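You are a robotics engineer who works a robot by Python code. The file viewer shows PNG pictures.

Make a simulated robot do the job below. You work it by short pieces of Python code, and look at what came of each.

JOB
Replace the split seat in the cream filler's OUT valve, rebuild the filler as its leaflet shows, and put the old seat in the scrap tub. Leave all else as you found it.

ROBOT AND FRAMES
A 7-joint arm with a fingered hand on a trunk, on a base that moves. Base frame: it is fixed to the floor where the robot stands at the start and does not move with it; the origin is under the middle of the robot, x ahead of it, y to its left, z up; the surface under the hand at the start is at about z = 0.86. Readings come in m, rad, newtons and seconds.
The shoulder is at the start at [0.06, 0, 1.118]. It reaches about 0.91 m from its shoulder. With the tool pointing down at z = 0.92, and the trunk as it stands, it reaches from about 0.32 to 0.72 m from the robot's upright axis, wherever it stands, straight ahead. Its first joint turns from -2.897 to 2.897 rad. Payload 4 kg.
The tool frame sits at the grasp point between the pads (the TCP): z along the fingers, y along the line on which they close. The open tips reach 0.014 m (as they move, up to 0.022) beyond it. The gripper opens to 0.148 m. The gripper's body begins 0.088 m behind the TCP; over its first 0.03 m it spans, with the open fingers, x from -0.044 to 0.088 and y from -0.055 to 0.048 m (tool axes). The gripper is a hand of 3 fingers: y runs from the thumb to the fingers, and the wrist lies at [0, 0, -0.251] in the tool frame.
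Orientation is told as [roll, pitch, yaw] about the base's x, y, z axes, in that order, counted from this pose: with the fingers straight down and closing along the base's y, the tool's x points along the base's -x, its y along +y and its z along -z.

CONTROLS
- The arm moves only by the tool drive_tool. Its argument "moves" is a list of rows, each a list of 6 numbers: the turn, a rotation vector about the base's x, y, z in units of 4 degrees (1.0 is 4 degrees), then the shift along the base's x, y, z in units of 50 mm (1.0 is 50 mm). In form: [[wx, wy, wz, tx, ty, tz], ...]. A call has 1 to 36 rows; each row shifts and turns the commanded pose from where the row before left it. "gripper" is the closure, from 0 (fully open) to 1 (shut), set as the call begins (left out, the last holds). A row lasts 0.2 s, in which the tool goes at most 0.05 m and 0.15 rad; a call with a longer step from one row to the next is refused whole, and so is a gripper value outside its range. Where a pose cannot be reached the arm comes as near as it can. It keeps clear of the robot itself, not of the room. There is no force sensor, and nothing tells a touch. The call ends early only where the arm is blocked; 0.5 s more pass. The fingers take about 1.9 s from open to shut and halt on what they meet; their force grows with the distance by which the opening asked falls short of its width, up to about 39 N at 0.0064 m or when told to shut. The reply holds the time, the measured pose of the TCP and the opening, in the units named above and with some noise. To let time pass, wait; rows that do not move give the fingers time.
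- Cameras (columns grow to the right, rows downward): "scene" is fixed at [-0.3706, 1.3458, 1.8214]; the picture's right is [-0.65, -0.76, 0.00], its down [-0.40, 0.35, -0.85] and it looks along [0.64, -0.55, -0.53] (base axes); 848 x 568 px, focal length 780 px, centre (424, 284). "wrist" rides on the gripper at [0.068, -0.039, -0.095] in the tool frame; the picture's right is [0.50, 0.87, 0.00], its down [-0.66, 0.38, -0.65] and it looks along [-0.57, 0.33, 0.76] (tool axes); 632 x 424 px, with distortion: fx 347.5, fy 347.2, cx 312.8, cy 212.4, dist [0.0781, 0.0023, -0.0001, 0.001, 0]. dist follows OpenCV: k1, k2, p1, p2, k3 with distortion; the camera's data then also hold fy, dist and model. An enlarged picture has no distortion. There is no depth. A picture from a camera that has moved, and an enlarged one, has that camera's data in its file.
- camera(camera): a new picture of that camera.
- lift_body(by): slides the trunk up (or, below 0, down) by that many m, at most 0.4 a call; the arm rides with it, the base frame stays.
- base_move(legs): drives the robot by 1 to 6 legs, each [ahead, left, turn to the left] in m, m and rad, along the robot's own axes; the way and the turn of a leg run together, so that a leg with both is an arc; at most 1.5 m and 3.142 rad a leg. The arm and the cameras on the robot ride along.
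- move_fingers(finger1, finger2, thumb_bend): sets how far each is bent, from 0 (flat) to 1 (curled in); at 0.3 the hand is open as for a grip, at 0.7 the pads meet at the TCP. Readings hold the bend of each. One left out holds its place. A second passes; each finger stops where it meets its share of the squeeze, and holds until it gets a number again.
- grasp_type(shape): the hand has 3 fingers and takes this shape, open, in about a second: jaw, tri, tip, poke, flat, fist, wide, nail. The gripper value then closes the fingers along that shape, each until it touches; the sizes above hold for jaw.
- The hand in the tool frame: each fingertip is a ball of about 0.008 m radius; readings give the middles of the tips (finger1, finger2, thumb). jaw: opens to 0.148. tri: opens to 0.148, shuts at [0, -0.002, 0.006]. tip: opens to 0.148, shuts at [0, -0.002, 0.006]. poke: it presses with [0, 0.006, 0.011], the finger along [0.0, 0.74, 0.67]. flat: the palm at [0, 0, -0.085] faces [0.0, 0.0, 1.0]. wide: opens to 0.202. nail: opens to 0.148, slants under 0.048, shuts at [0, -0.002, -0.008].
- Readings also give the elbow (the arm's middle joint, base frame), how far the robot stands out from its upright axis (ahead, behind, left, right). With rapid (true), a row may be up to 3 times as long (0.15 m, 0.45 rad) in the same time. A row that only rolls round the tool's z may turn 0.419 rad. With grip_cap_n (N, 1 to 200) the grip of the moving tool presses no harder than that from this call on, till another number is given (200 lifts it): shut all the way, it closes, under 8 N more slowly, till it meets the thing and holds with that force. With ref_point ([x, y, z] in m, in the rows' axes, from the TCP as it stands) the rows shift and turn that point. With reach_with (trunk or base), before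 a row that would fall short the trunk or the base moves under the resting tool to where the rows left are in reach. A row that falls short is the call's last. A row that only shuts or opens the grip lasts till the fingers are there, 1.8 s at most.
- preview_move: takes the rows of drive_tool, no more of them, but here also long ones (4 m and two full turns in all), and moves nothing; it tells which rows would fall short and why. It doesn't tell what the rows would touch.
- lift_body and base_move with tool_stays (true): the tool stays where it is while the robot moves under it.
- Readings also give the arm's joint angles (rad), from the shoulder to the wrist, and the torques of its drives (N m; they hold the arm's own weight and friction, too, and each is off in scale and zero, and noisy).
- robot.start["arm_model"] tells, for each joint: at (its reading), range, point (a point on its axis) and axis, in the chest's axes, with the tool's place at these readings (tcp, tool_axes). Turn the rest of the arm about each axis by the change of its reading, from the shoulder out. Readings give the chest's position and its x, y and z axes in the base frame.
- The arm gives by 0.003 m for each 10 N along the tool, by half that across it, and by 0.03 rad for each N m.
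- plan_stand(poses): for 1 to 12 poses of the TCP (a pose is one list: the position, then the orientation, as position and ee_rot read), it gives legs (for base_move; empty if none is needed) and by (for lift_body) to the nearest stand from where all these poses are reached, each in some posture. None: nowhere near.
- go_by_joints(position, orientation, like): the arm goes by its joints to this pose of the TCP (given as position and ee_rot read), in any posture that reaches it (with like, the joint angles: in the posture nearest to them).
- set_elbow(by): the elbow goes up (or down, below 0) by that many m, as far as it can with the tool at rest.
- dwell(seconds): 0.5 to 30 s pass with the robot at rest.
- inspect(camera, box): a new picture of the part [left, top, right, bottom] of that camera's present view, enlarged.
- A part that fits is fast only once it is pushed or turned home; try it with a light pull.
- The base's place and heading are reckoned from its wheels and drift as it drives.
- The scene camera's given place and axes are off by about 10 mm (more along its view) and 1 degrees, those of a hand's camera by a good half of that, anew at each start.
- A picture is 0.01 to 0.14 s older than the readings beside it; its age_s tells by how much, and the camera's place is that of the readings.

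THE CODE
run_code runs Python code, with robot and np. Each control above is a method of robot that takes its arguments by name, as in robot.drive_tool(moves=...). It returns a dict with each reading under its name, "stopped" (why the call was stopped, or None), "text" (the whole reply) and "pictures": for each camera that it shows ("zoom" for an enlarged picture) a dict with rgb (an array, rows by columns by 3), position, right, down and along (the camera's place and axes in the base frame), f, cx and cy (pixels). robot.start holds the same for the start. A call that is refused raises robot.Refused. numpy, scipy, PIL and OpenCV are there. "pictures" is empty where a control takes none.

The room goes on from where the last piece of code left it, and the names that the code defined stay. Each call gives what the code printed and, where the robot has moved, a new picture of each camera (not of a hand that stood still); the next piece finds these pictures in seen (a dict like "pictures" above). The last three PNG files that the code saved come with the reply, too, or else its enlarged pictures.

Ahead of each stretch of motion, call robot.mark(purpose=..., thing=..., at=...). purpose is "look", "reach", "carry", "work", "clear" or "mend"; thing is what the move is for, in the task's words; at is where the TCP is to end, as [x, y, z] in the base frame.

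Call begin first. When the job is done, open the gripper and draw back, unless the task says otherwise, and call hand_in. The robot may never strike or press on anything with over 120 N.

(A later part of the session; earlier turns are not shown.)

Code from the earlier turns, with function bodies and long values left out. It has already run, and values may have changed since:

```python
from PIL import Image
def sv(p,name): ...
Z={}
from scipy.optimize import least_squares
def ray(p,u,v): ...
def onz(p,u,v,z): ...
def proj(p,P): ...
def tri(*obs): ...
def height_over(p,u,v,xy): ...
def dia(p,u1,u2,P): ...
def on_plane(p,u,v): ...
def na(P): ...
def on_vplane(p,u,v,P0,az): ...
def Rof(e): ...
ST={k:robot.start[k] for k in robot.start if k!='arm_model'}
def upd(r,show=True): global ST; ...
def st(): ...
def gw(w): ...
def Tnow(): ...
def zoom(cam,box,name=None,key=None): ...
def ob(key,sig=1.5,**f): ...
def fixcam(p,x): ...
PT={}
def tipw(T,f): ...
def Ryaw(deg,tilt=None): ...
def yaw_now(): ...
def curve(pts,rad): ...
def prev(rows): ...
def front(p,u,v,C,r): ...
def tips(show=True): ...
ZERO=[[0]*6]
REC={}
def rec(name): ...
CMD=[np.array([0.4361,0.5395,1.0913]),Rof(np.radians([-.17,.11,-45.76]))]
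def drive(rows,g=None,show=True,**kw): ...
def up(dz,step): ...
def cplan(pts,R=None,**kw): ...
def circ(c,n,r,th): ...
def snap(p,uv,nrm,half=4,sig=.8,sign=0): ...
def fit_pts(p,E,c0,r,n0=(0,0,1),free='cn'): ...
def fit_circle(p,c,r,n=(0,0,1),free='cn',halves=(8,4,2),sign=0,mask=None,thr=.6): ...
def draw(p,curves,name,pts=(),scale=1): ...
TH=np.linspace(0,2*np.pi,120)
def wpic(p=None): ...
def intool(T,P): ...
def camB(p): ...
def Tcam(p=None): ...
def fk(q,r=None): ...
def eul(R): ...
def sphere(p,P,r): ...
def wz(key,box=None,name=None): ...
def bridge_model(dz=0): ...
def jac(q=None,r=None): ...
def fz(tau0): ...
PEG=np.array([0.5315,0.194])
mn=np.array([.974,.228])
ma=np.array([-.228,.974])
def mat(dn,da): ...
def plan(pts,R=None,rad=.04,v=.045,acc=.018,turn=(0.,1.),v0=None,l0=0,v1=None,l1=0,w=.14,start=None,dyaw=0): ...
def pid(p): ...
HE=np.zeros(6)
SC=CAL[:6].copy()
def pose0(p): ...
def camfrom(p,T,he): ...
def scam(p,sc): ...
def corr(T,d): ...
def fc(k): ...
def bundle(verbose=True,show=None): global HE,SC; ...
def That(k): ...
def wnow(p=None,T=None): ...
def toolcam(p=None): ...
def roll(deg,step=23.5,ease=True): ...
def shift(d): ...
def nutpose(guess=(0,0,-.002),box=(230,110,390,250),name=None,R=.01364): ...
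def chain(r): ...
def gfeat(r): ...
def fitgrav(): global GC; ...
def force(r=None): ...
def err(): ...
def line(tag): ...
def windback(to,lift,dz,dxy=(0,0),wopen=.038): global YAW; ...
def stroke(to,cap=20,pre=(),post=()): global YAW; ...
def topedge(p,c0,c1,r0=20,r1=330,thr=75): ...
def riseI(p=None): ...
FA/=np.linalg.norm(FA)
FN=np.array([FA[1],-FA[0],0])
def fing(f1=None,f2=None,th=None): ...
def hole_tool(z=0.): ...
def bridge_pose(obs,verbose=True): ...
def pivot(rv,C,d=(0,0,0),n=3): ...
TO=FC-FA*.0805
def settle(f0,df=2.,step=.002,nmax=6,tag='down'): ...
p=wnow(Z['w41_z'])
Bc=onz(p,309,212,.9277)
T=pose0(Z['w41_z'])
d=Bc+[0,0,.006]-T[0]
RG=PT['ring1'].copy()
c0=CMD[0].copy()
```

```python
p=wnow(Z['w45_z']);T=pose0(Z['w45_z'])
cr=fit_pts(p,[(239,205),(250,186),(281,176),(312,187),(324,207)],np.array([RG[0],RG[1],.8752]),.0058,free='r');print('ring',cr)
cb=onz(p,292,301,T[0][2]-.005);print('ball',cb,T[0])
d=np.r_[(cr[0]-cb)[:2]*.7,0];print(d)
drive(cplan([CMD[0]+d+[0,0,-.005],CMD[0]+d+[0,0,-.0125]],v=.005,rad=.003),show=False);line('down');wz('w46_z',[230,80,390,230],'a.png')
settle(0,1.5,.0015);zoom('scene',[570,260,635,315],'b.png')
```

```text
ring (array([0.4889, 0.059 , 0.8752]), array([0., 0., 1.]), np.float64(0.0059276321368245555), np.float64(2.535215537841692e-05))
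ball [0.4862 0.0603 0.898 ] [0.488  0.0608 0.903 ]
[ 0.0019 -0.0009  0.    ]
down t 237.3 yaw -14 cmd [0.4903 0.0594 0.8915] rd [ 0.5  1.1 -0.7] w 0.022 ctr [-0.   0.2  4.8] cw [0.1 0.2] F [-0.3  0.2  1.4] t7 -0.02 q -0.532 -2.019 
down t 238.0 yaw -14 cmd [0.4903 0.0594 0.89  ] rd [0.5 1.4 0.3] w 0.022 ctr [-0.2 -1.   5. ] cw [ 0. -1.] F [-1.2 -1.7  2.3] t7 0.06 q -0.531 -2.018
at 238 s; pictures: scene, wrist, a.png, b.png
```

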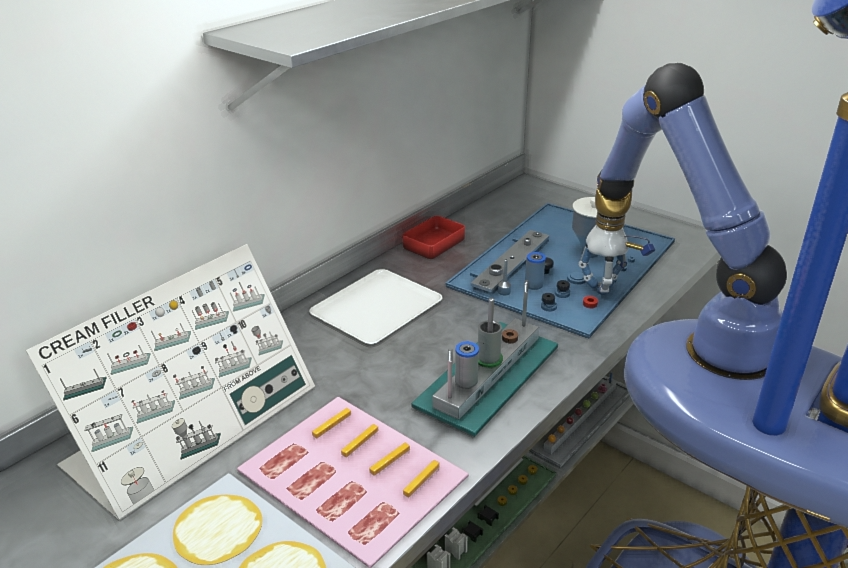

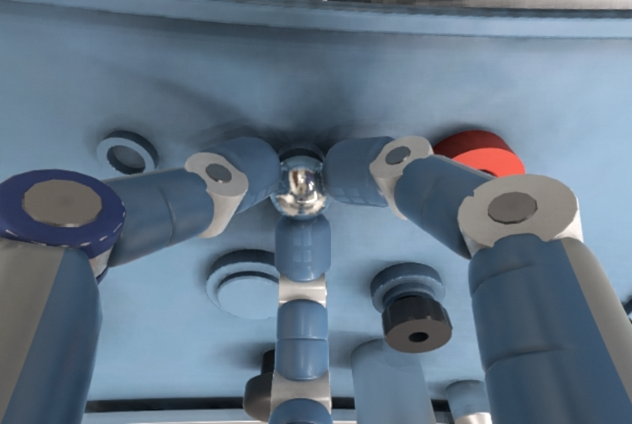

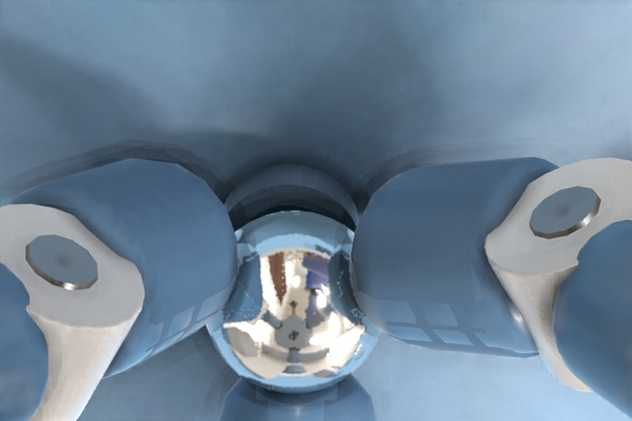

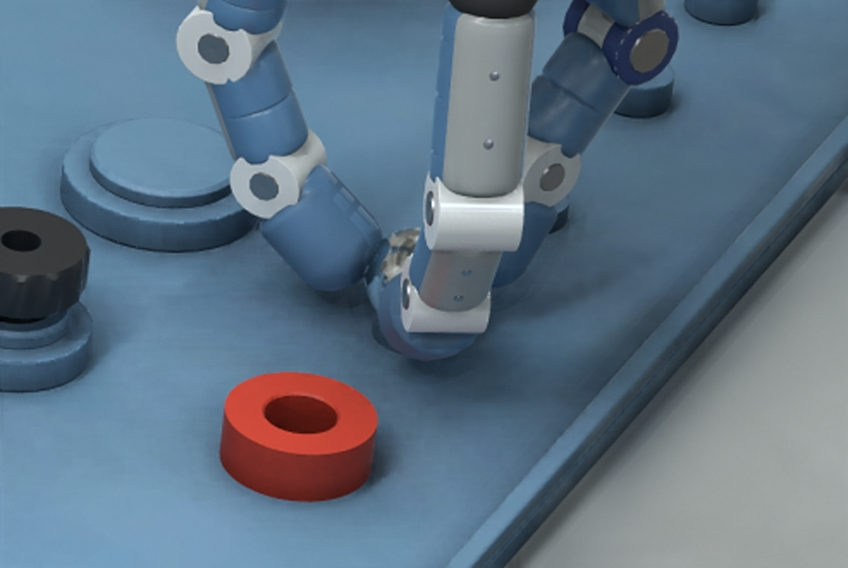

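```python
rec('ball_park')
robot.mark(purpose='clear',thing='OUT valve ball',at=[RG[0],RG[1],0.92])
drive(ZERO+list(cplan([CMD[0]+[0,0,.03]],v=.025)),g=gw(.036),show=False);wz('w47_z',[230,80,390,230],'a.png');wz('w47',None)
robot.mark(purpose='reach',thing='split seat',at=[TO[0],TO[1],0.922])
c0=CMD[0].copy();SB=np.array([.4728,.3806])
drive(cplan([[c0[0],c0[1]+.02,1.05],[SB[0],SB[1],1.07],[SB[0],SB[1],0.948]],rad=[.09,.028]),g=gw(.046))
wz('w48',None);wz('w48_z',[230,70,390,220],'b.png')
p=wnow(Z['w48_z']);c,n,r,e=fit_circle(p,np.array([SB[0],SB[1],.9196]),.016,free='r',halves=(12,5,2));print('seat',c,r,e,pose0(Z['w48'])[0]);draw(p,[circ(c,n,r,TH)],'b.png')
```

```text
t 243.2 p [0.4719 0.3827 0.9452] rot [  0.06  -0.06 -13.87] w 0.0472 stop None
   q [-0.756, 0.431, -0.391, 2.005, 0.237, 0.747, -0.949] tau [0.27, -11.96, -0.98, -4.83, 0.07, -0.02, 0.0]
   -cmd mm: read [-0.9  2.1 -2.8] cam [-0.9  1.3 -1.4] deg [ 0.07 -0.03  0.16] F [-0.3 -0.4  0.5] t7 0.01
seat [0.4725 0.3814 0.9196] 0.015970602502892242 1.4326879921214286e-05 [0.4719 0.383  0.9458]
at 243 s; pictures: scene, wrist, a.png, b.png
```

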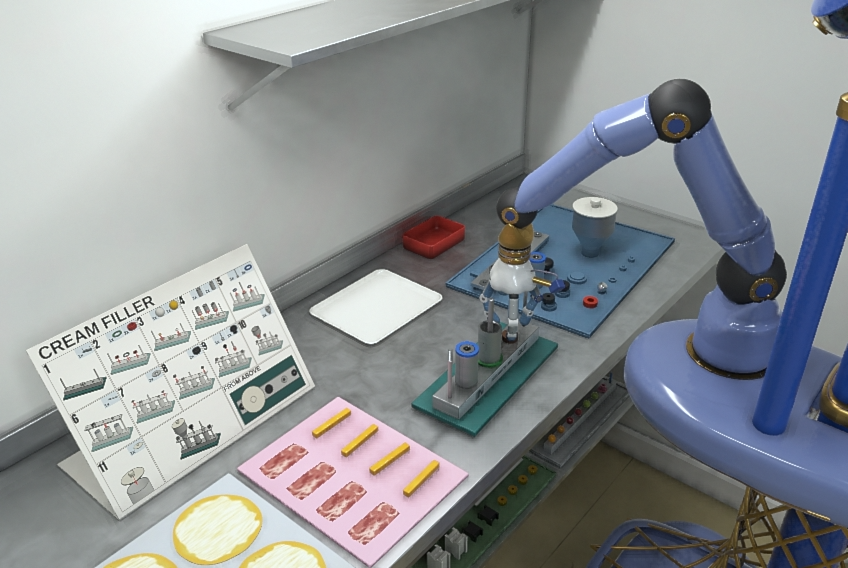

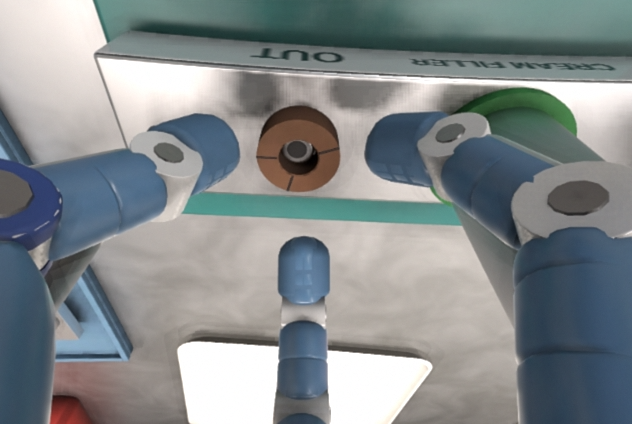

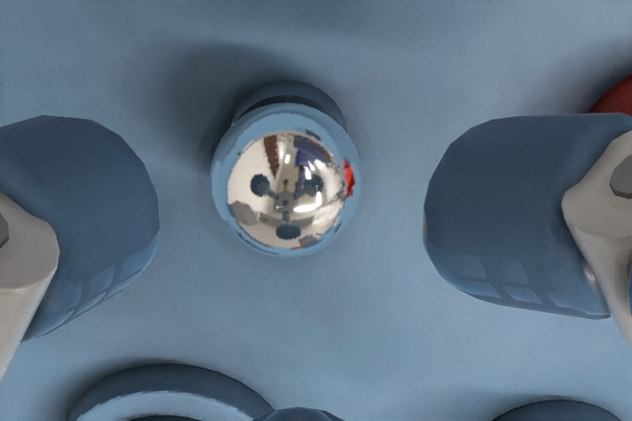

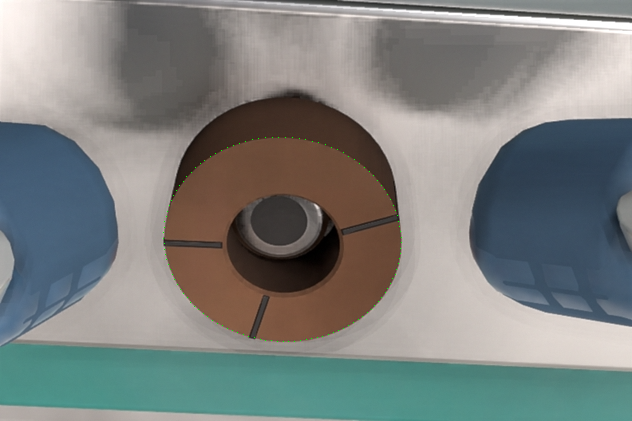

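```python
drive(cplan([CMD[0]+[.0002,-.0006,-.0245]],v=.012,v1=.003,l1=.004),show=False);line('at');wz('w49_z',[230,110,390,260],'a.png')
zoom('scene',[470,260,560,360],'c.png')
drive(ZERO,g=gw(.026),grip_cap_n=15,show=False);line('grip');tips();rec('seat_on');wz('w50_z',[230,110,390,260],'b.png')
```

```text
at t 244.3 yaw -14 cmd [0.473  0.38   0.9235] rd [ 0.8  1.7 -1.9] w 0.0472 ctr [0.  0.3 5.8] cw [0.  0.3] F [ 0.1  0.5 -1.6] t7 0.02 q -0.367 -0.976 
grip t 245.6 yaw -14 cmd [0.473  0.38   0.9235] rd [ 0.9  1.6 -1.7] w 0.0311 ctr [-0.6  0.1  5.1] cw [ 0.6 -0.1] F [-0.  -0.2 -0.6] t7 0.01 q -0.367 -0.976 
   tips [[0.0176, 0.0095, 0.005], [-0.0183, 0.0103, 0.0056], [-0.0001, -0.0204, 0.0046]] centre(tool) [-0.0006  0.0001] d 0.0249 world [0.4745 0.3815 0.9167]
at 246 s; pictures: scene, wrist, a.png, c.png, b.png
```

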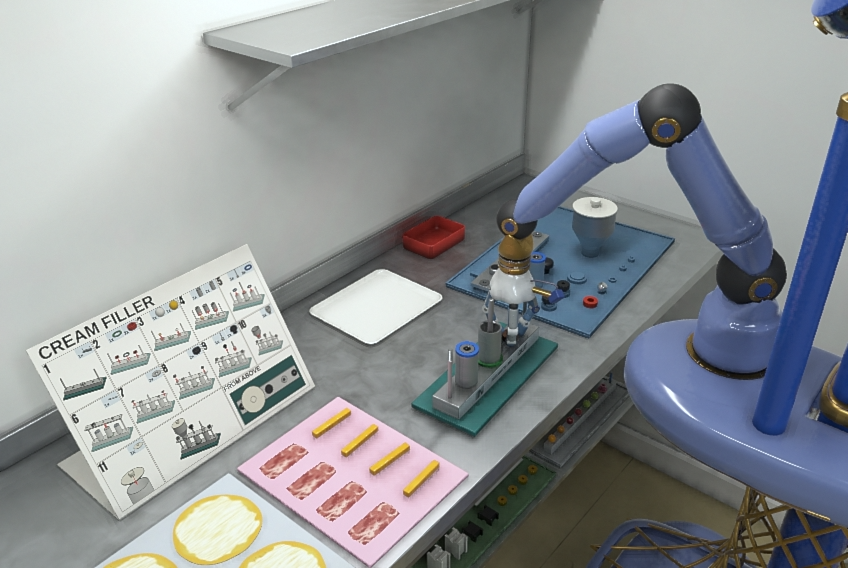

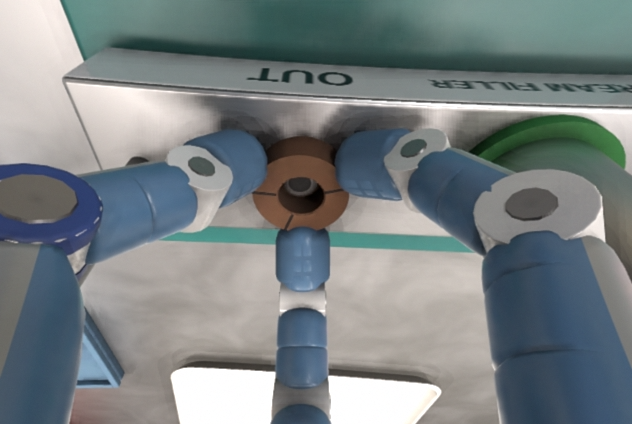

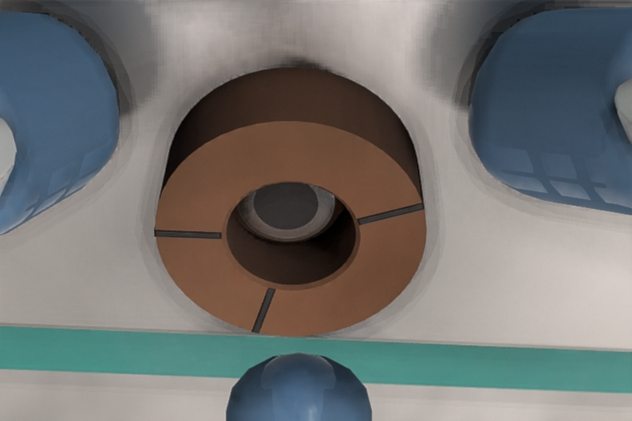

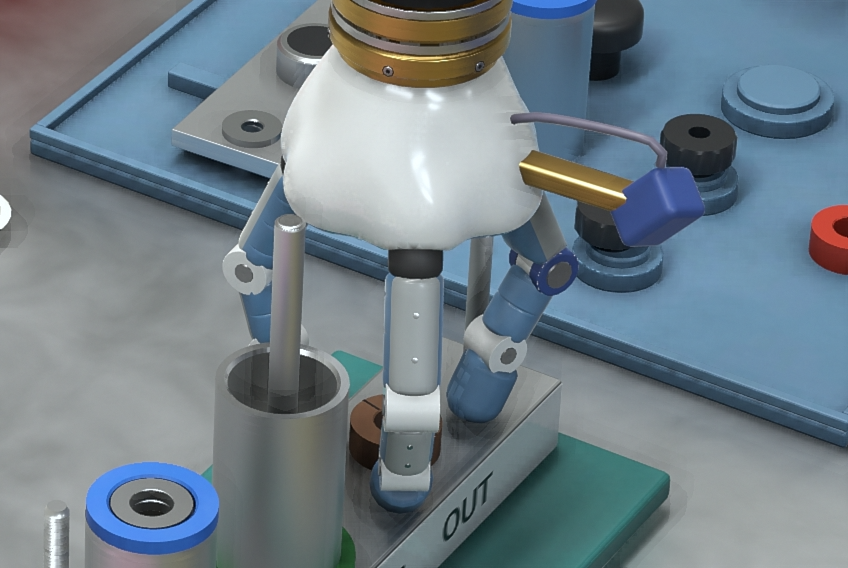

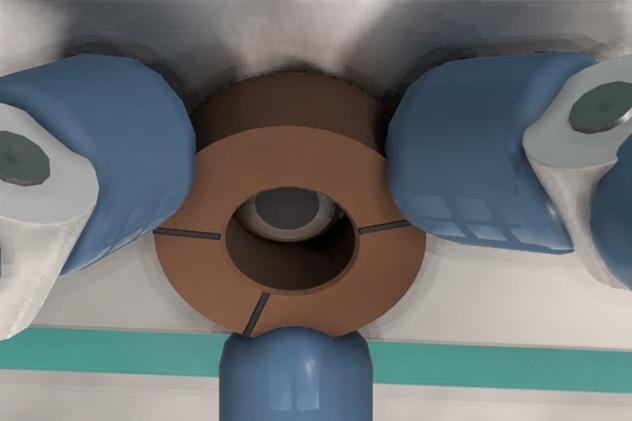

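```python
ps=scam(Z['s_mat'],SC);cn=onz(ps,422,527,.872);print('mat corner',(cn[:2]-PEG)@mn,(cn[:2]-PEG)@ma)
PO=mat(-.084,.004)
robot.mark(purpose='carry',thing='split seat',at=[PO[0],PO[1],0.883])
drive(up(.005,.0025),show=False);f,_=line('lift');tips();wz('w51_z',[230,110,390,260],'a.png')
assert f[2]>-6 and ST['gripper_width']>.028
drive(up(.012,.006),show=False);line('lift');rec('seat_hover');wz('w52_z',[230,70,390,260],'b.png');zoom('scene',[485,305,545,360],'c.png')
```

```text
mat corner -0.11948962814069693 0.0445099942512155
lift t 246.3 yaw -14 cmd [0.473  0.38   0.9285] rd [-1.9  0.1 -0.5] w 0.0309 ctr [-0.4  0.2  5. ] cw [0.4 0.1] F [ 0.1  0.2 -0.9] t7 0.03 q -0.37 -0.97 
   tips [[0.0172, 0.0108, 0.0049], [-0.0183, 0.0103, 0.0056], [-0.0001, -0.0204, 0.0046]] centre(tool) [-0.0004  0.0002] d 0.0251 world [0.4715 0.3802 0.923 ]
lift t 247.1 yaw -14 cmd [0.473  0.38   0.9405] rd [ 0.7 -1.7 -0.5] w 0.0309 ctr [-0.4  0.2  5. ] cw [0.4 0.1] F [0.1 0.4 0. ] t7 -0.04 q -0.379 -0.96
at 247 s; pictures: scene, wrist, a.png, b.png, c.png
```

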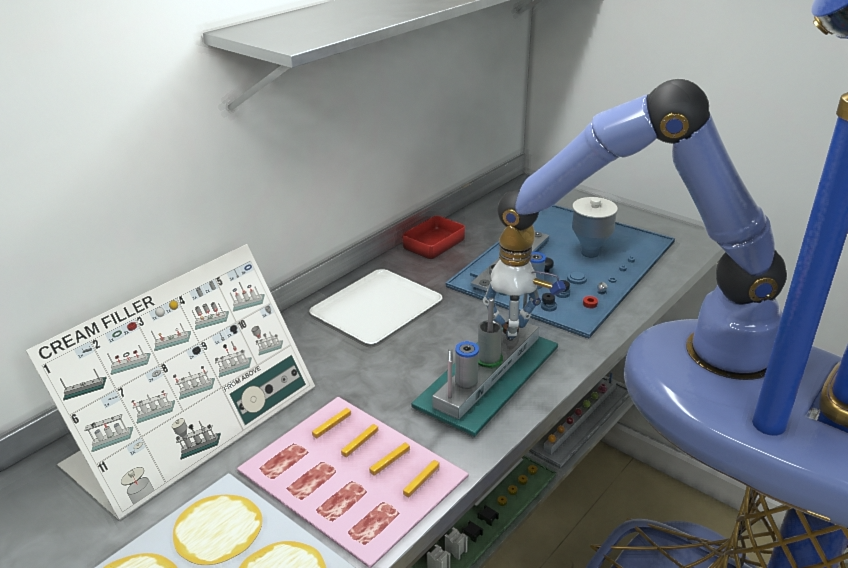

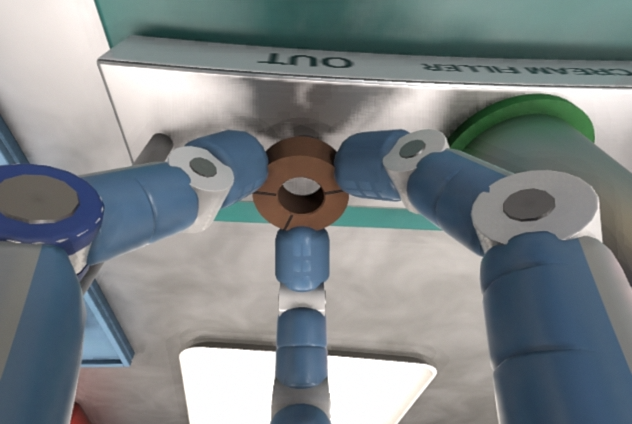

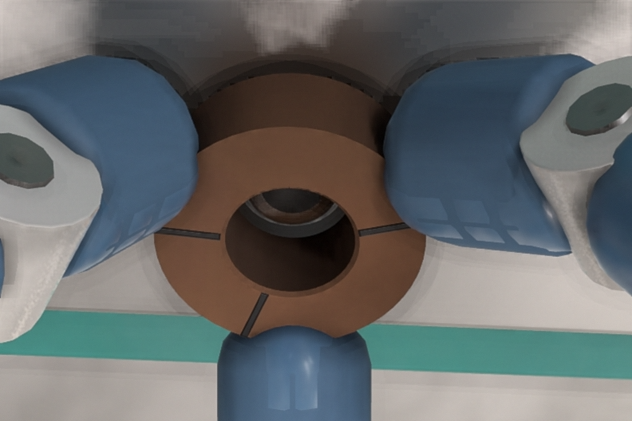

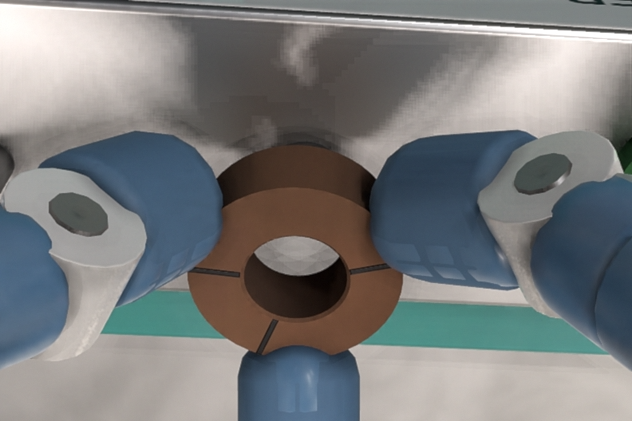

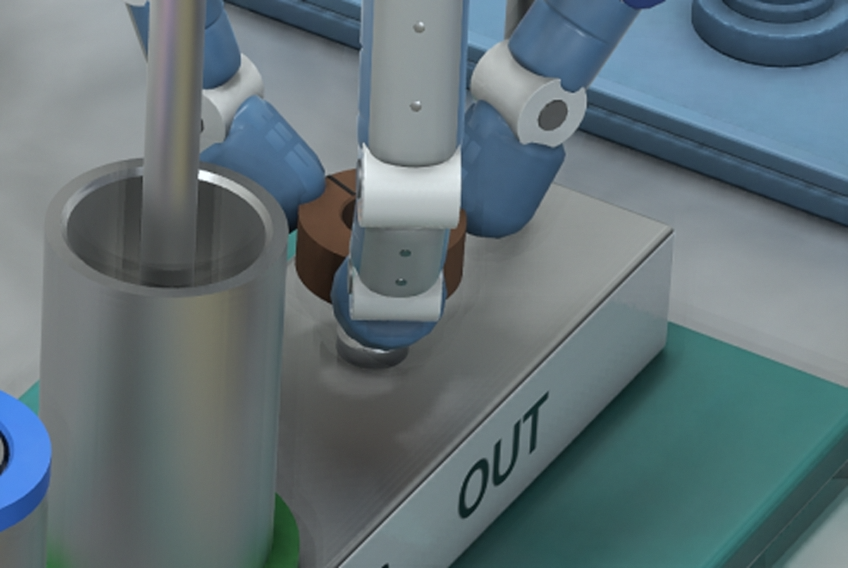

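```python
PO=mat(-.084,.002);c0=CMD[0].copy()
drive(cplan([[c0[0],c0[1],1.062],[PO[0],PO[1],1.055],[PO[0],PO[1],0.887]],rad=[.025,.07],v=.045,v1=.012,l1=.012),show=False);line('over')
settle(0,1.5,.002);rec('old_park');zoom('scene',[485,305,545,360],'c.png','s_spigS')
robot.mark(purpose='clear',thing='split seat',at=[PO[0],PO[1],0.915])
drive(ZERO+list(cplan([CMD[0]+[0,0,.022]],v=.02)),g=gw(.044),show=False);wz('w53_z',[230,80,390,230],'a.png')
NS=PT['seat'].copy()
robot.mark(purpose='reach',thing='new seat',at=[NS[0],NS[1],0.884])
c0=CMD[0].copy()
drive(cplan([[c0[0],c0[1],.935],[NS[0],NS[1],.935],[NS[0],NS[1],0.908]],Ryaw(-55),rad=[.025,.02],turn=(.1,.85)));YAW=-55.
wz('w54',None);wz('w54_z',[230,70,390,220],'b.png')
p=wnow(Z['w54_z']);c,n,r,e=fit_circle(p,np.array([NS[0],NS[1],.8815]),.016,free='c',halves=(14,5,2));print('seat',c,r,e,pose0(Z['w54'])[0]);draw(p,[circ(c,n,r,TH)],'b.png')
```

```text
over t 250.0 yaw -14 cmd [0.4492 0.1768 0.887 ] rd [-0.5  1.8 -1.3] w 0.0303 ctr [-0.1  0.4  4.7] cw [0.2 0.4] F [-0.5 -0.2  0.2] t7 -0.02 q -0.494 -1.679 
down t 250.7 yaw -14 cmd [0.4492 0.1768 0.885 ] rd [ 1.   0.5 -0.6] w 0.0303 ctr [-0.1  0.4  4.7] cw [0.2 0.4] F [-0.3  0.4 -0.7] t7 -0.01 q -0.485 -1.688 
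down t 251.0 yaw -14 cmd [0.4492 0.1768 0.883 ] rd [0.2 0.2 1. ] w 0.0303 ctr [-0.9 -0.   4.5] cw [ 0.8 -0.2] F [ 0.3  0.1 -0.6] t7 0.06 q -0.483 -1.689 
down t 251.6 yaw -14 cmd [0.4492 0.1768 0.881 ] rd [0.8 1.9 2. ] w 0.0306 ctr [-0.9 -0.   4.5] cw [ 0.8 -0.2] F [-0.6  0.5  6. ] t7 0.06 q -0.48 -1.693 
t 255.3 p [0.4731 0.1179 0.9071] rot [ -0.11  -0.06 -55.06] w 0.0435 stop None
   q [-0.36, 0.452, -0.712, 2.264, 0.532, 0.595, -1.208] tau [0.16, -10.16, -1.72, -3.97, 0.07, 0.03, -0.04]
   -cmd mm: read [-1.5 -1.  -0.9] cam [-1.2 -3.1 -0.3] deg [-0.07  0.06 -0.15] F [-0.5 -0.3  0. ] t7 -0.03
seat [0.4763 0.1171 0.8813] 0.016 1.7152204833090906e-05 [0.4732 0.1177 0.9074]
at 255 s; pictures: scene, wrist, c.png, a.png, b.png
```

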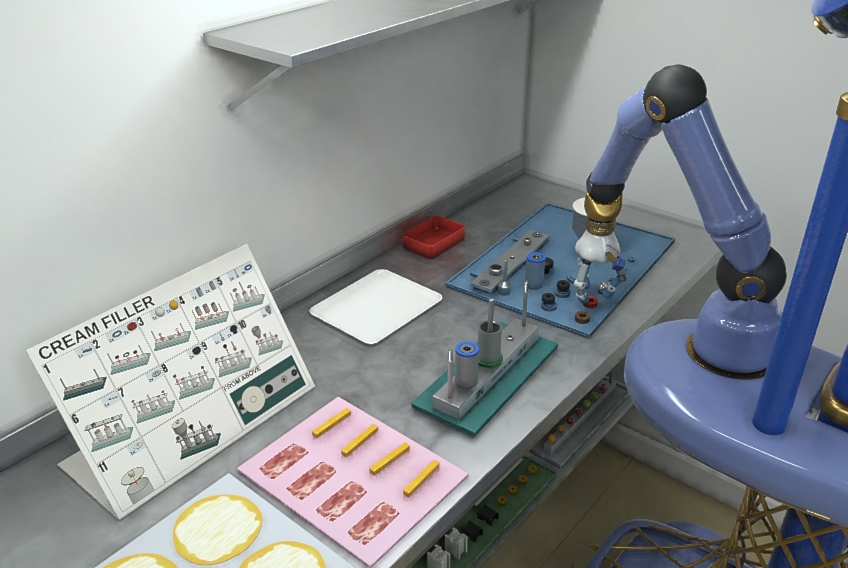

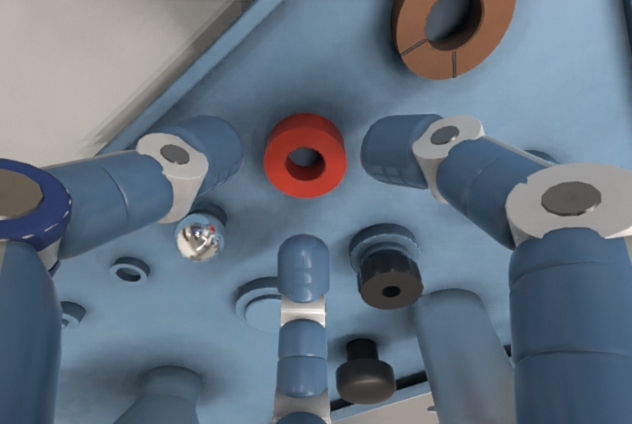

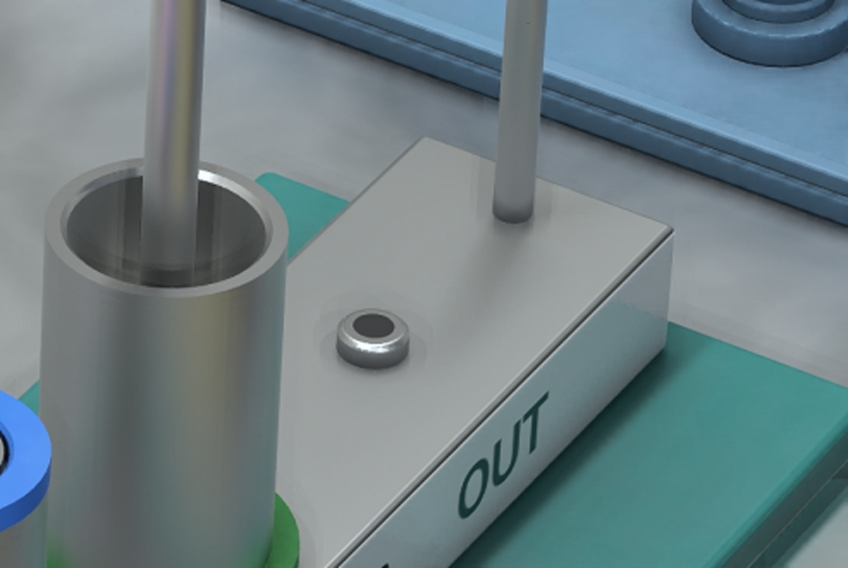

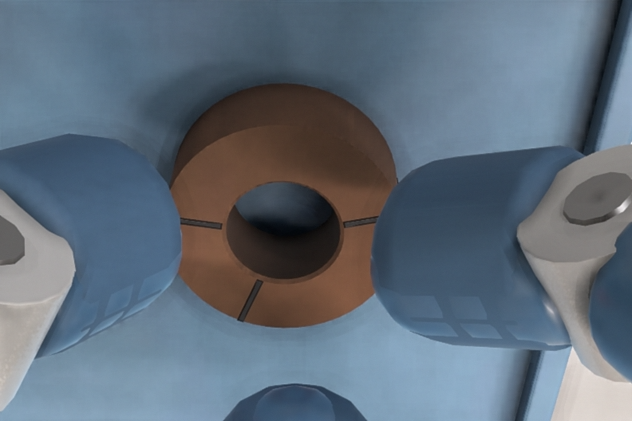

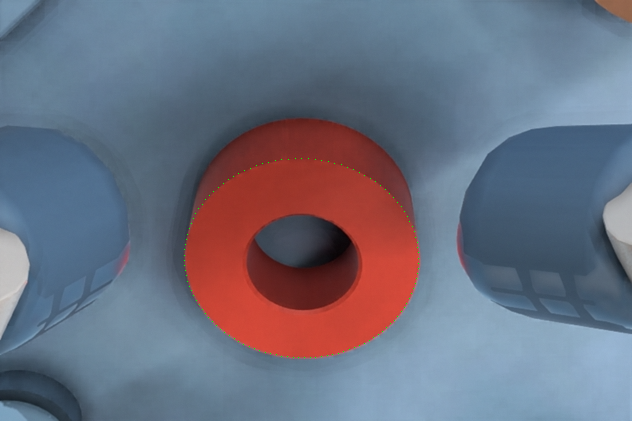

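```python
drive(cplan([CMD[0]+[.0022,-.0008,-.009],CMD[0]+[.0022,-.0008,-.0235]],v=.01,rad=.006,v1=.003,l1=.004),show=False);line('at')
def seat_in_tool(name=None,guess=(0,0,.0025)):
    p=zoom('wrist',[230,110,390,260]);q=toolcam(p);c,n,r,e=fit_circle(q,np.array(guess,float),.016,free='c',halves=(14,5,2))
    if name: draw(q,[circ(c,n,r,TH)],name)
    return c,e
print(seat_in_tool('a.png'))
q=toolcam(Z['w49_z']);print('old, before grip',fit_circle(q,np.array([0,0,.0025]),.016,free='c',halves=(14,5,2)))
q=toolcam(Z['w50_z']);print('old, gripped',fit_circle(q,np.array([0,0,.0025]),.016,free='c',halves=(14,5,2)))
```

```text
at t 256.5 yaw -55 cmd [0.4768 0.1181 0.8845] rd [-0.4  0.8 -0.6] w 0.0435 ctr [0.  0.1 6. ] cw [0.1 0.1] F [-0.5  0.1  1.5] t7 -0.04 q -0.641 -1.264 
(array([-0.0003, -0.0011,  0.0039]), np.float64(1.6784250404093884e-05))
old, before grip (array([-0.0001, -0.0001,  0.0035]), array([0., 0., 1.]), 0.016, np.float64(2.5443859553908946e-05))
old, gripped (array([-0.0003, -0.0001,  0.0027]), array([0., 0., 1.]), 0.016, np.float64(2.5684242907286076e-05))
at 257 s; pictures: scene, wrist, a.png
```

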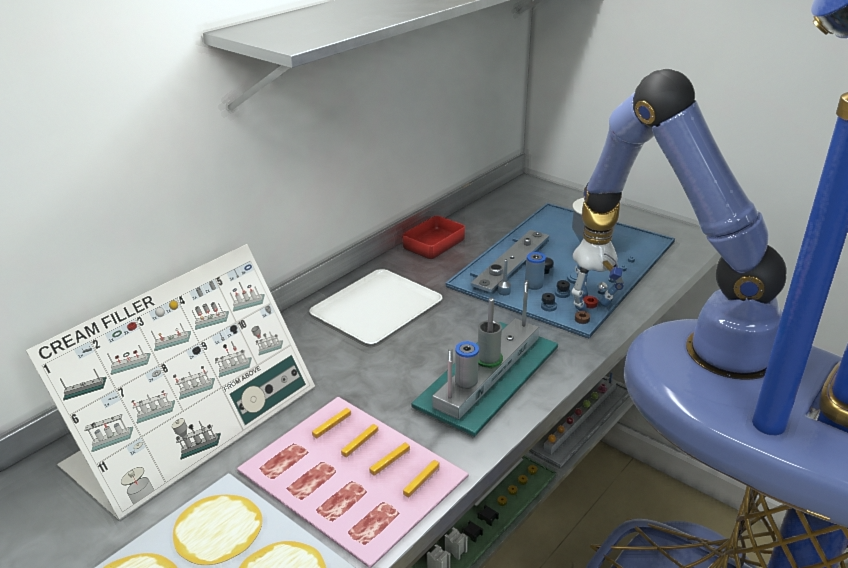

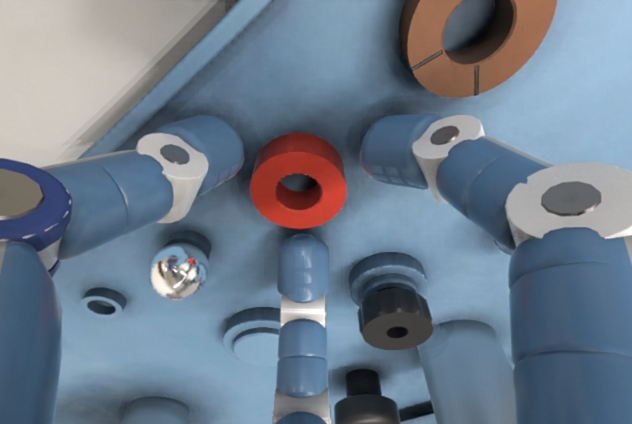

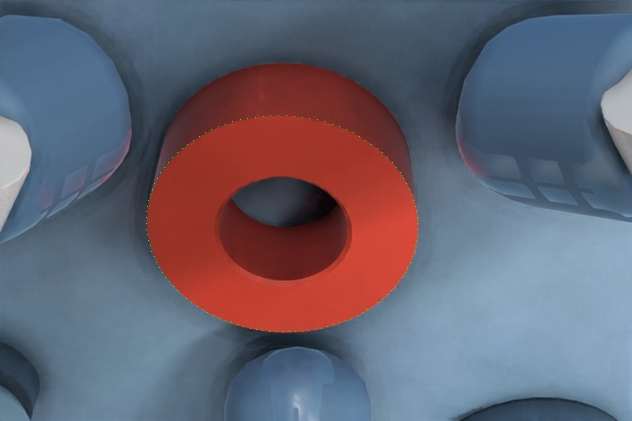

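```python
drive(shift([-.0004,-.0003,-.0008]),g=gw(.026),grip_cap_n=15,show=False);drive(ZERO,show=False);line('grip');tips();print(seat_in_tool())
robot.mark(purpose='carry',thing='new seat',at=[SB[0],SB[1],0.922])
drive(up(.008,.004),show=False);line('lift');c,e=seat_in_tool();print(c,e)
assert abs(c[2]-.003)<.003
c0=CMD[0].copy();S0c=REC['seat_on']['cmd'][0]
drive(cplan([[c0[0],c0[1]+.015,1.05],[S0c[0],S0c[1],1.07],[S0c[0],S0c[1],0.9405]],Ryaw(-14),rad=[.09,.028],turn=(.1,.55),v1=.012,l1=.015));YAW=-14.
wz('w55',None);wz('w55_z',[230,70,390,260],'b.png');zoom('scene',[485,305,545,360],'c.png');print(seat_in_tool())
```

```text
grip t 258.4 yaw -55 cmd [0.4764 0.1178 0.8837] rd [1.  0.1 0.4] w 0.0281 ctr [0.4 0.6 4.7] cw [0.3 0.7] F [-0.2 -0.   0.2] t7 0.02 q -0.637 -1.267 
   tips [[0.0193, 0.0102, 0.0041], [-0.0183, 0.0104, 0.0046], [0.0007, -0.0205, 0.0054]] centre(tool) [0.0004 0.0006] d 0.0263 world [0.4777 0.1186 0.8794]
(array([0.0003, 0.001 , 0.0013]), np.float64(3.507337079162662e-05))
lift t 259.1 yaw -55 cmd [0.4764 0.1178 0.8917] rd [0.1 0.5 0.9] w 0.0281 ctr [0.4 0.6 4.7] cw [0.3 0.7] F [0.  0.1 0.5] t7 0.03 q -0.658 -1.244 
[0.0002 0.001  0.0014] 3.784935385618693e-05
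t 262.4 p [0.4733 0.381  0.9404] rot [  0.06  -0.06 -13.81] w 0.0282 stop None
   q [-0.843, 0.459, -0.503, 2.009, 0.318, 0.749, -1.023] tau [-0.57, -12.11, -1.44, -4.27, 0.02, -0.07, 0.05]
   -cmd mm: read [ 0.3  1.  -0.1] cam [0.5 0.1 0.5] deg [-0.02 -0.09  0.09] F [-0.2 -0.5  1. ] t7 0.06
(array([-0.0006,  0.0012,  0.0016]), np.float64(2.8703242452935918e-05))
at 262 s; pictures: scene, wrist, b.png, c.png
```

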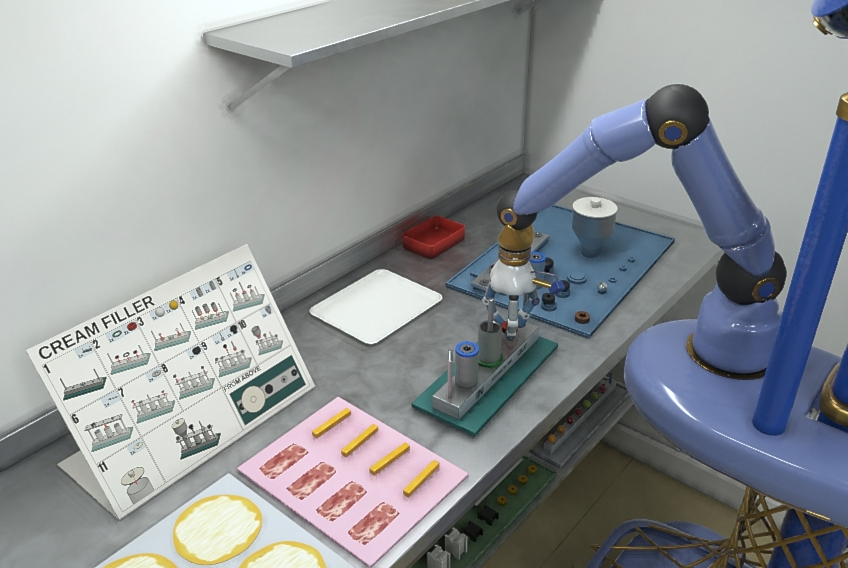

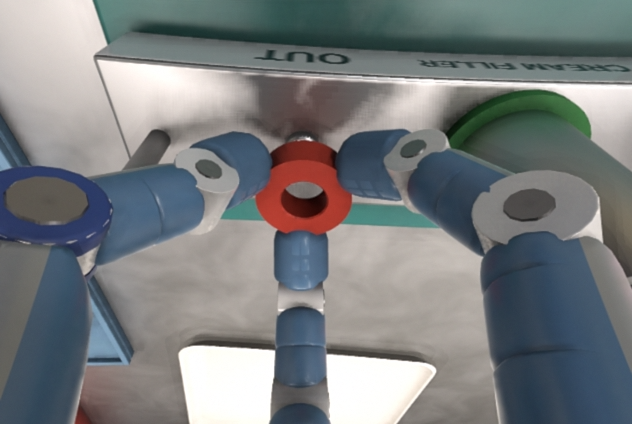

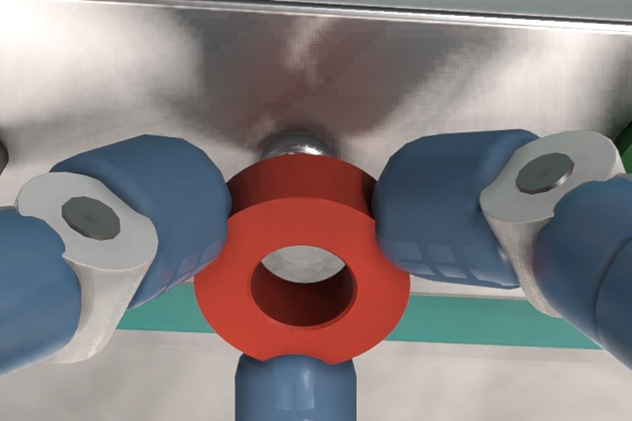

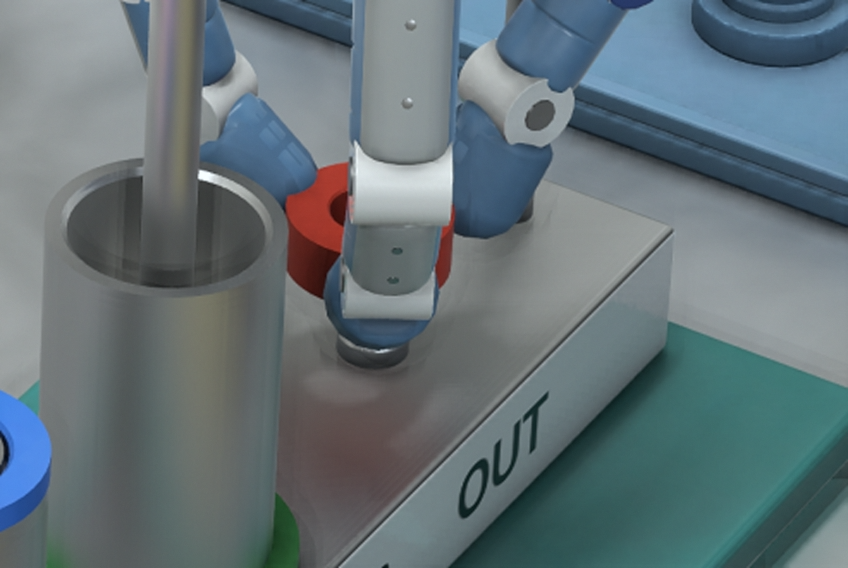

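```python
BLK_W=.0529;ZK=.9076
K0=PT['baseON'].copy();K0[2]=ZK;KL=np.linalg.norm((PT['baseIN']-PT['baseON'])[:2])
def seg(a,b,n=60): return np.linspace(a,b,n)
def block_edges(sa=0,sb=None):
    sb=sb or KL
    return dict(near=seg(K0+FA*.004,K0+FA*sb,120),far=seg(K0+FN*BLK_W+FA*.004,K0+FN*BLK_W+FA*sb,120),endO=seg(K0+FN*.003,K0+FN*(BLK_W-.003),40))
def notfinger(p,uv):
    im=np.asarray(p['rgb'],float);H_,W_=im.shape[:2];ok=[]
    for u,v in uv:
        if not(6<u<W_-7 and 6<v<H_-7): ok.append(False);continue
        a=im[int(v)-5:int(v)+6,int(u)-5:int(u)+6].reshape(-1,3)
        ok.append(not(((a[:,2]>a[:,0]*1.3)&(a[:,2]>a[:,1]*1.12)).any() or (a[:,0]>a[:,1]*1.35).any()))
    return np.array(ok)
def localize(pic,curves,T=None,halves=(7,3,1.5),name=None,rot=False,mask=notfinger,thr=.8):
    "pose of the tool from model edges seen in a wrist picture"
    pic=dict(pic);pic['cam']='wrist'
    T=T or pose0(pic);x=np.zeros(6)
    for h in halves:
        p=camfrom(pic,corr(T,x),HE);X=[];E=[];N=[]
        for C in curves:
            uv=proj(p,C);t=np.gradient(uv,axis=0);t/=np.linalg.norm(t,axis=1)[:,None];nr=np.stack([t[:,1],-t[:,0]],1)
            ok=mask(p,uv)&(((C-p['position'])@p['along'])>.02)
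            if ok.sum()<2: continue
            e,m=snap(p,uv[ok],nr[ok],h);k=m>thr;X.append(C[ok][k]);E.append(e[k]);N.append(nr[ok][k])
        X,E,N=np.vstack(X),np.vstack(E),np.vstack(N)
        f=lambda x:np.r_[((proj(camfrom(pic,corr(T,x),HE),X)-E)*N).sum(1)/.5,x[:3]/.002,x[3:]/(.002 if rot else 1e-5)]
        s=least_squares(f,x,loss='cauchy',x_scale=[1e-3]*6);x=s.x
    T2=corr(T,x)
    if name: draw(camfrom(pic,T2,HE),[X],name,scale=2)
    return T2,(x*1000).round(1),len(X),round(float(np.median(abs(s.fun[:-6]))*.5),2)
Eb=list(block_edges(sb=.16).values())
for k,pic,T in (('on',REC['seat_on']['wrist'],REC['seat_on']['T']),('hover',REC['seat_hover']['wrist'],REC['seat_hover']['T']),('w48',Z['w48'],Z['w48']['T']),('now',Z['w55'],Z['w55']['T'])):
    pic=dict(pic,T=T);L=localize(pic,Eb,rot=True,name='a.png' if k=='now' else ('b.png' if k=='on' else None));print(k,L[0][0],L[1:])
    if k=='on': SPG=tipw(L[0],[-.0002,-.0001,.0155]);print('spigot',SPG)
    if k=='w48': print('spigot',fit_circle(camfrom(Z['w48_z'],L[0],HE),np.array([SB[0],SB[1],.9196]),.016,free='c')[0])
c,e=seat_in_tool();cw_=tipw(L[0],c+[0,0,.012]);print('seat bottom',cw_,SPG-cw_)
```

```text
on [0.4764 0.3782 0.9175] (array([ 2.9, -3.7, -4.6, -0.8,  0.1,  0.2]), 197, 0.13)
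spigot [0.4766 0.3781 0.902 ]
hover [0.4713 0.3812 0.9444] (array([-2.7,  2.8,  3.9,  0.5,  0.6, -2. ]), 158, 0.19)
w48 [0.4744 0.3824 0.9417] (array([  2.5,  -0.6,  -4.1, -26.4,  18.5, -15.7]), 223, 0.24)
spigot [0.475  0.3801 0.9145]
now [0.4736 0.3809 0.9419] (array([ 0.2, -0.4,  1.2,  0.5, 10.9, -8.5]), 157, 0.55)
seat bottom [0.4744 0.3819 0.9284] [ 0.0022 -0.0039 -0.0264]
at 262 s; pictures: b.png, a.png
```

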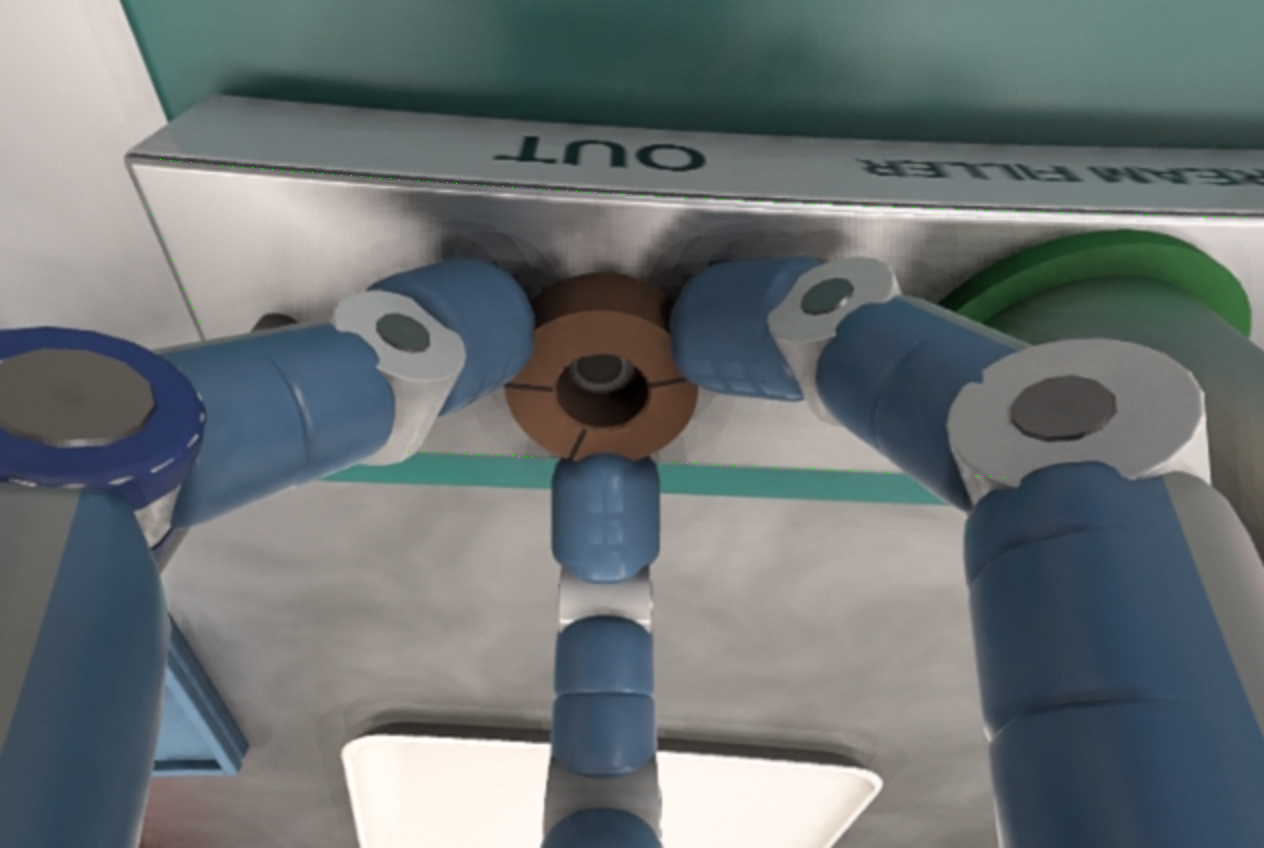

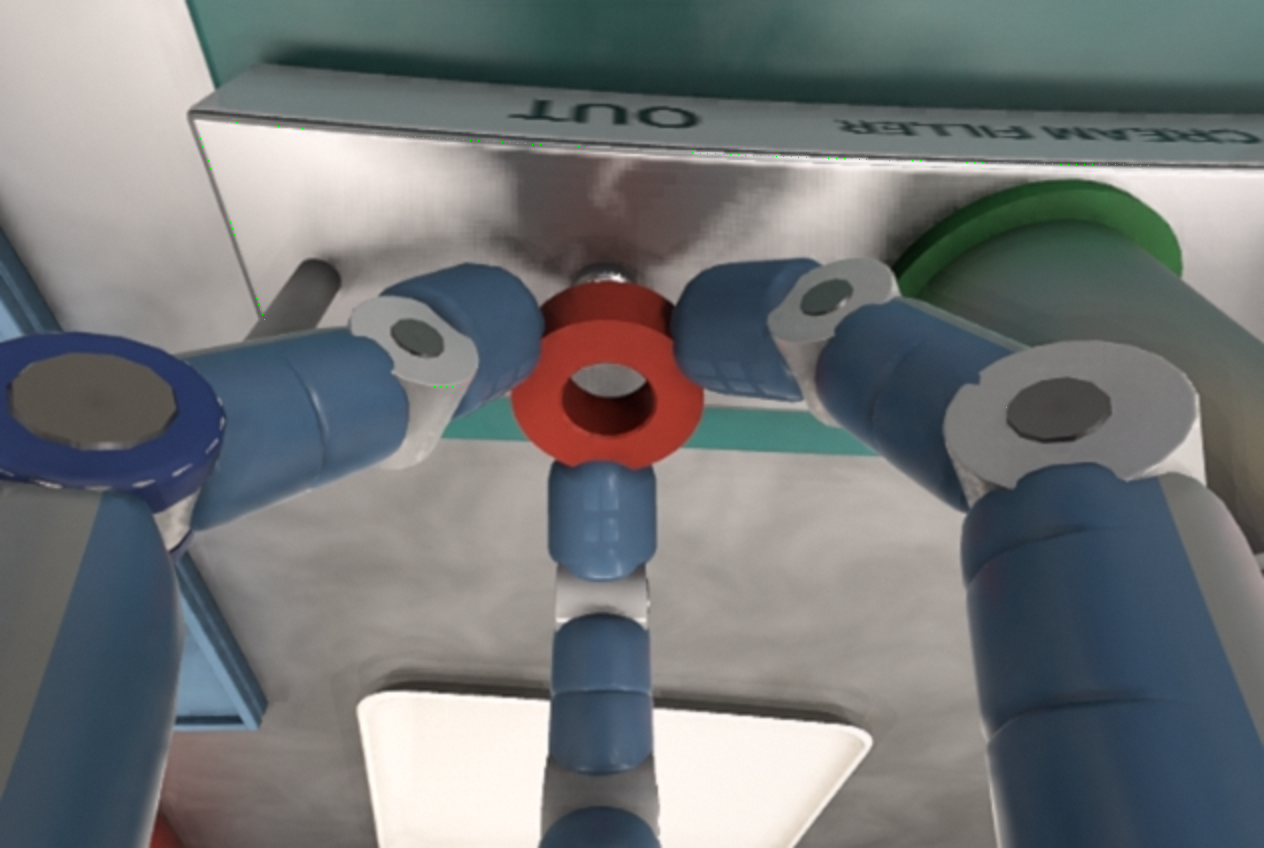

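```python
def hand_from(pic,P,uv,z=None):
    "xy of the TCP from one known point seen in a wrist picture, with the height of the readings"
    pic=dict(pic,cam='wrist');T=pose0(pic)
    if z is not None: T=(np.r_[T[0][:2],z],T[1])
    X=onz(camfrom(pic,T,HE),*uv,P[2]);return (T[0]+(np.array(P)-X),T[1])
Ton=hand_from(dict(REC['seat_on']['wrist'],T=REC['seat_on']['T']),K0,(63.2,78.3),z=.9196+.0027);SPG=tipw(Ton,[-.0002,-.0001,.0147]);print(Ton[0],SPG)
Tn=hand_from(Z['w55'],K0,(94.7,56.7));c,e=seat_in_tool();cw_=tipw(Tn,c+[0,0,.012]);print(Tn[0],cw_,SPG-cw_)
p=wnow(Z['w55_z']);T=pose0(Z['w55_z']);sp=fit_pts(p,[(264,151),(275,139),(298,131.5),(320,138),(333,152)],np.array([SB[0],SB[1],ZK]),.007,free='')[0];print(sp,sp-tipw(T,c+[0,0,.012]))
wz('w55_s',[270,115,335,160],'a.png')
```

```text
[0.4737 0.3809 0.9223] [0.4739 0.3808 0.9076]
[0.474  0.3808 0.9407] [0.4749 0.3818 0.9272] [-0.001  -0.001  -0.0196]
[0.4725 0.3806 0.9076] [-0.0018 -0.0017 -0.0196]
at 262 s; pictures: a.png
```

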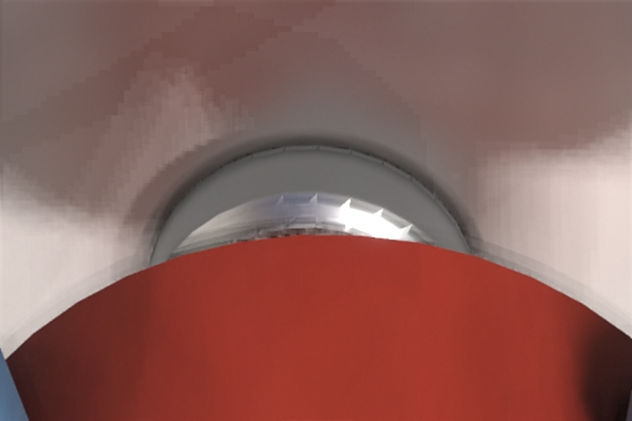

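```python
drive(cplan([CMD[0]+[-.0012,-.0012,-.005],CMD[0]+[-.0012,-.0012,-.0125]],v=.006,rad=.004),show=False);line('near')
wz('w56',None);wz('w56_z',[230,110,390,260],'a.png');c,e=seat_in_tool();print(c)
im=np.asarray(Z['w56']['rgb']);Image.fromarray(im[30:110,50:170].astype(np.uint8)).resize((720,480),Image.BICUBIC).save('b.png')
```

```text
near t 263.5 yaw -14 cmd [0.4718 0.3788 0.928 ] rd [0.5 2.2 0.6] w 0.0281 ctr [-0.   0.1  5.3] cw [0.  0.1] F [-0.1  0.1 -0.6] t7 0.03 q -0.515 -1.054 
[-0.0004  0.0012  0.0015]
at 263 s; pictures: scene, wrist, a.png, b.png
```

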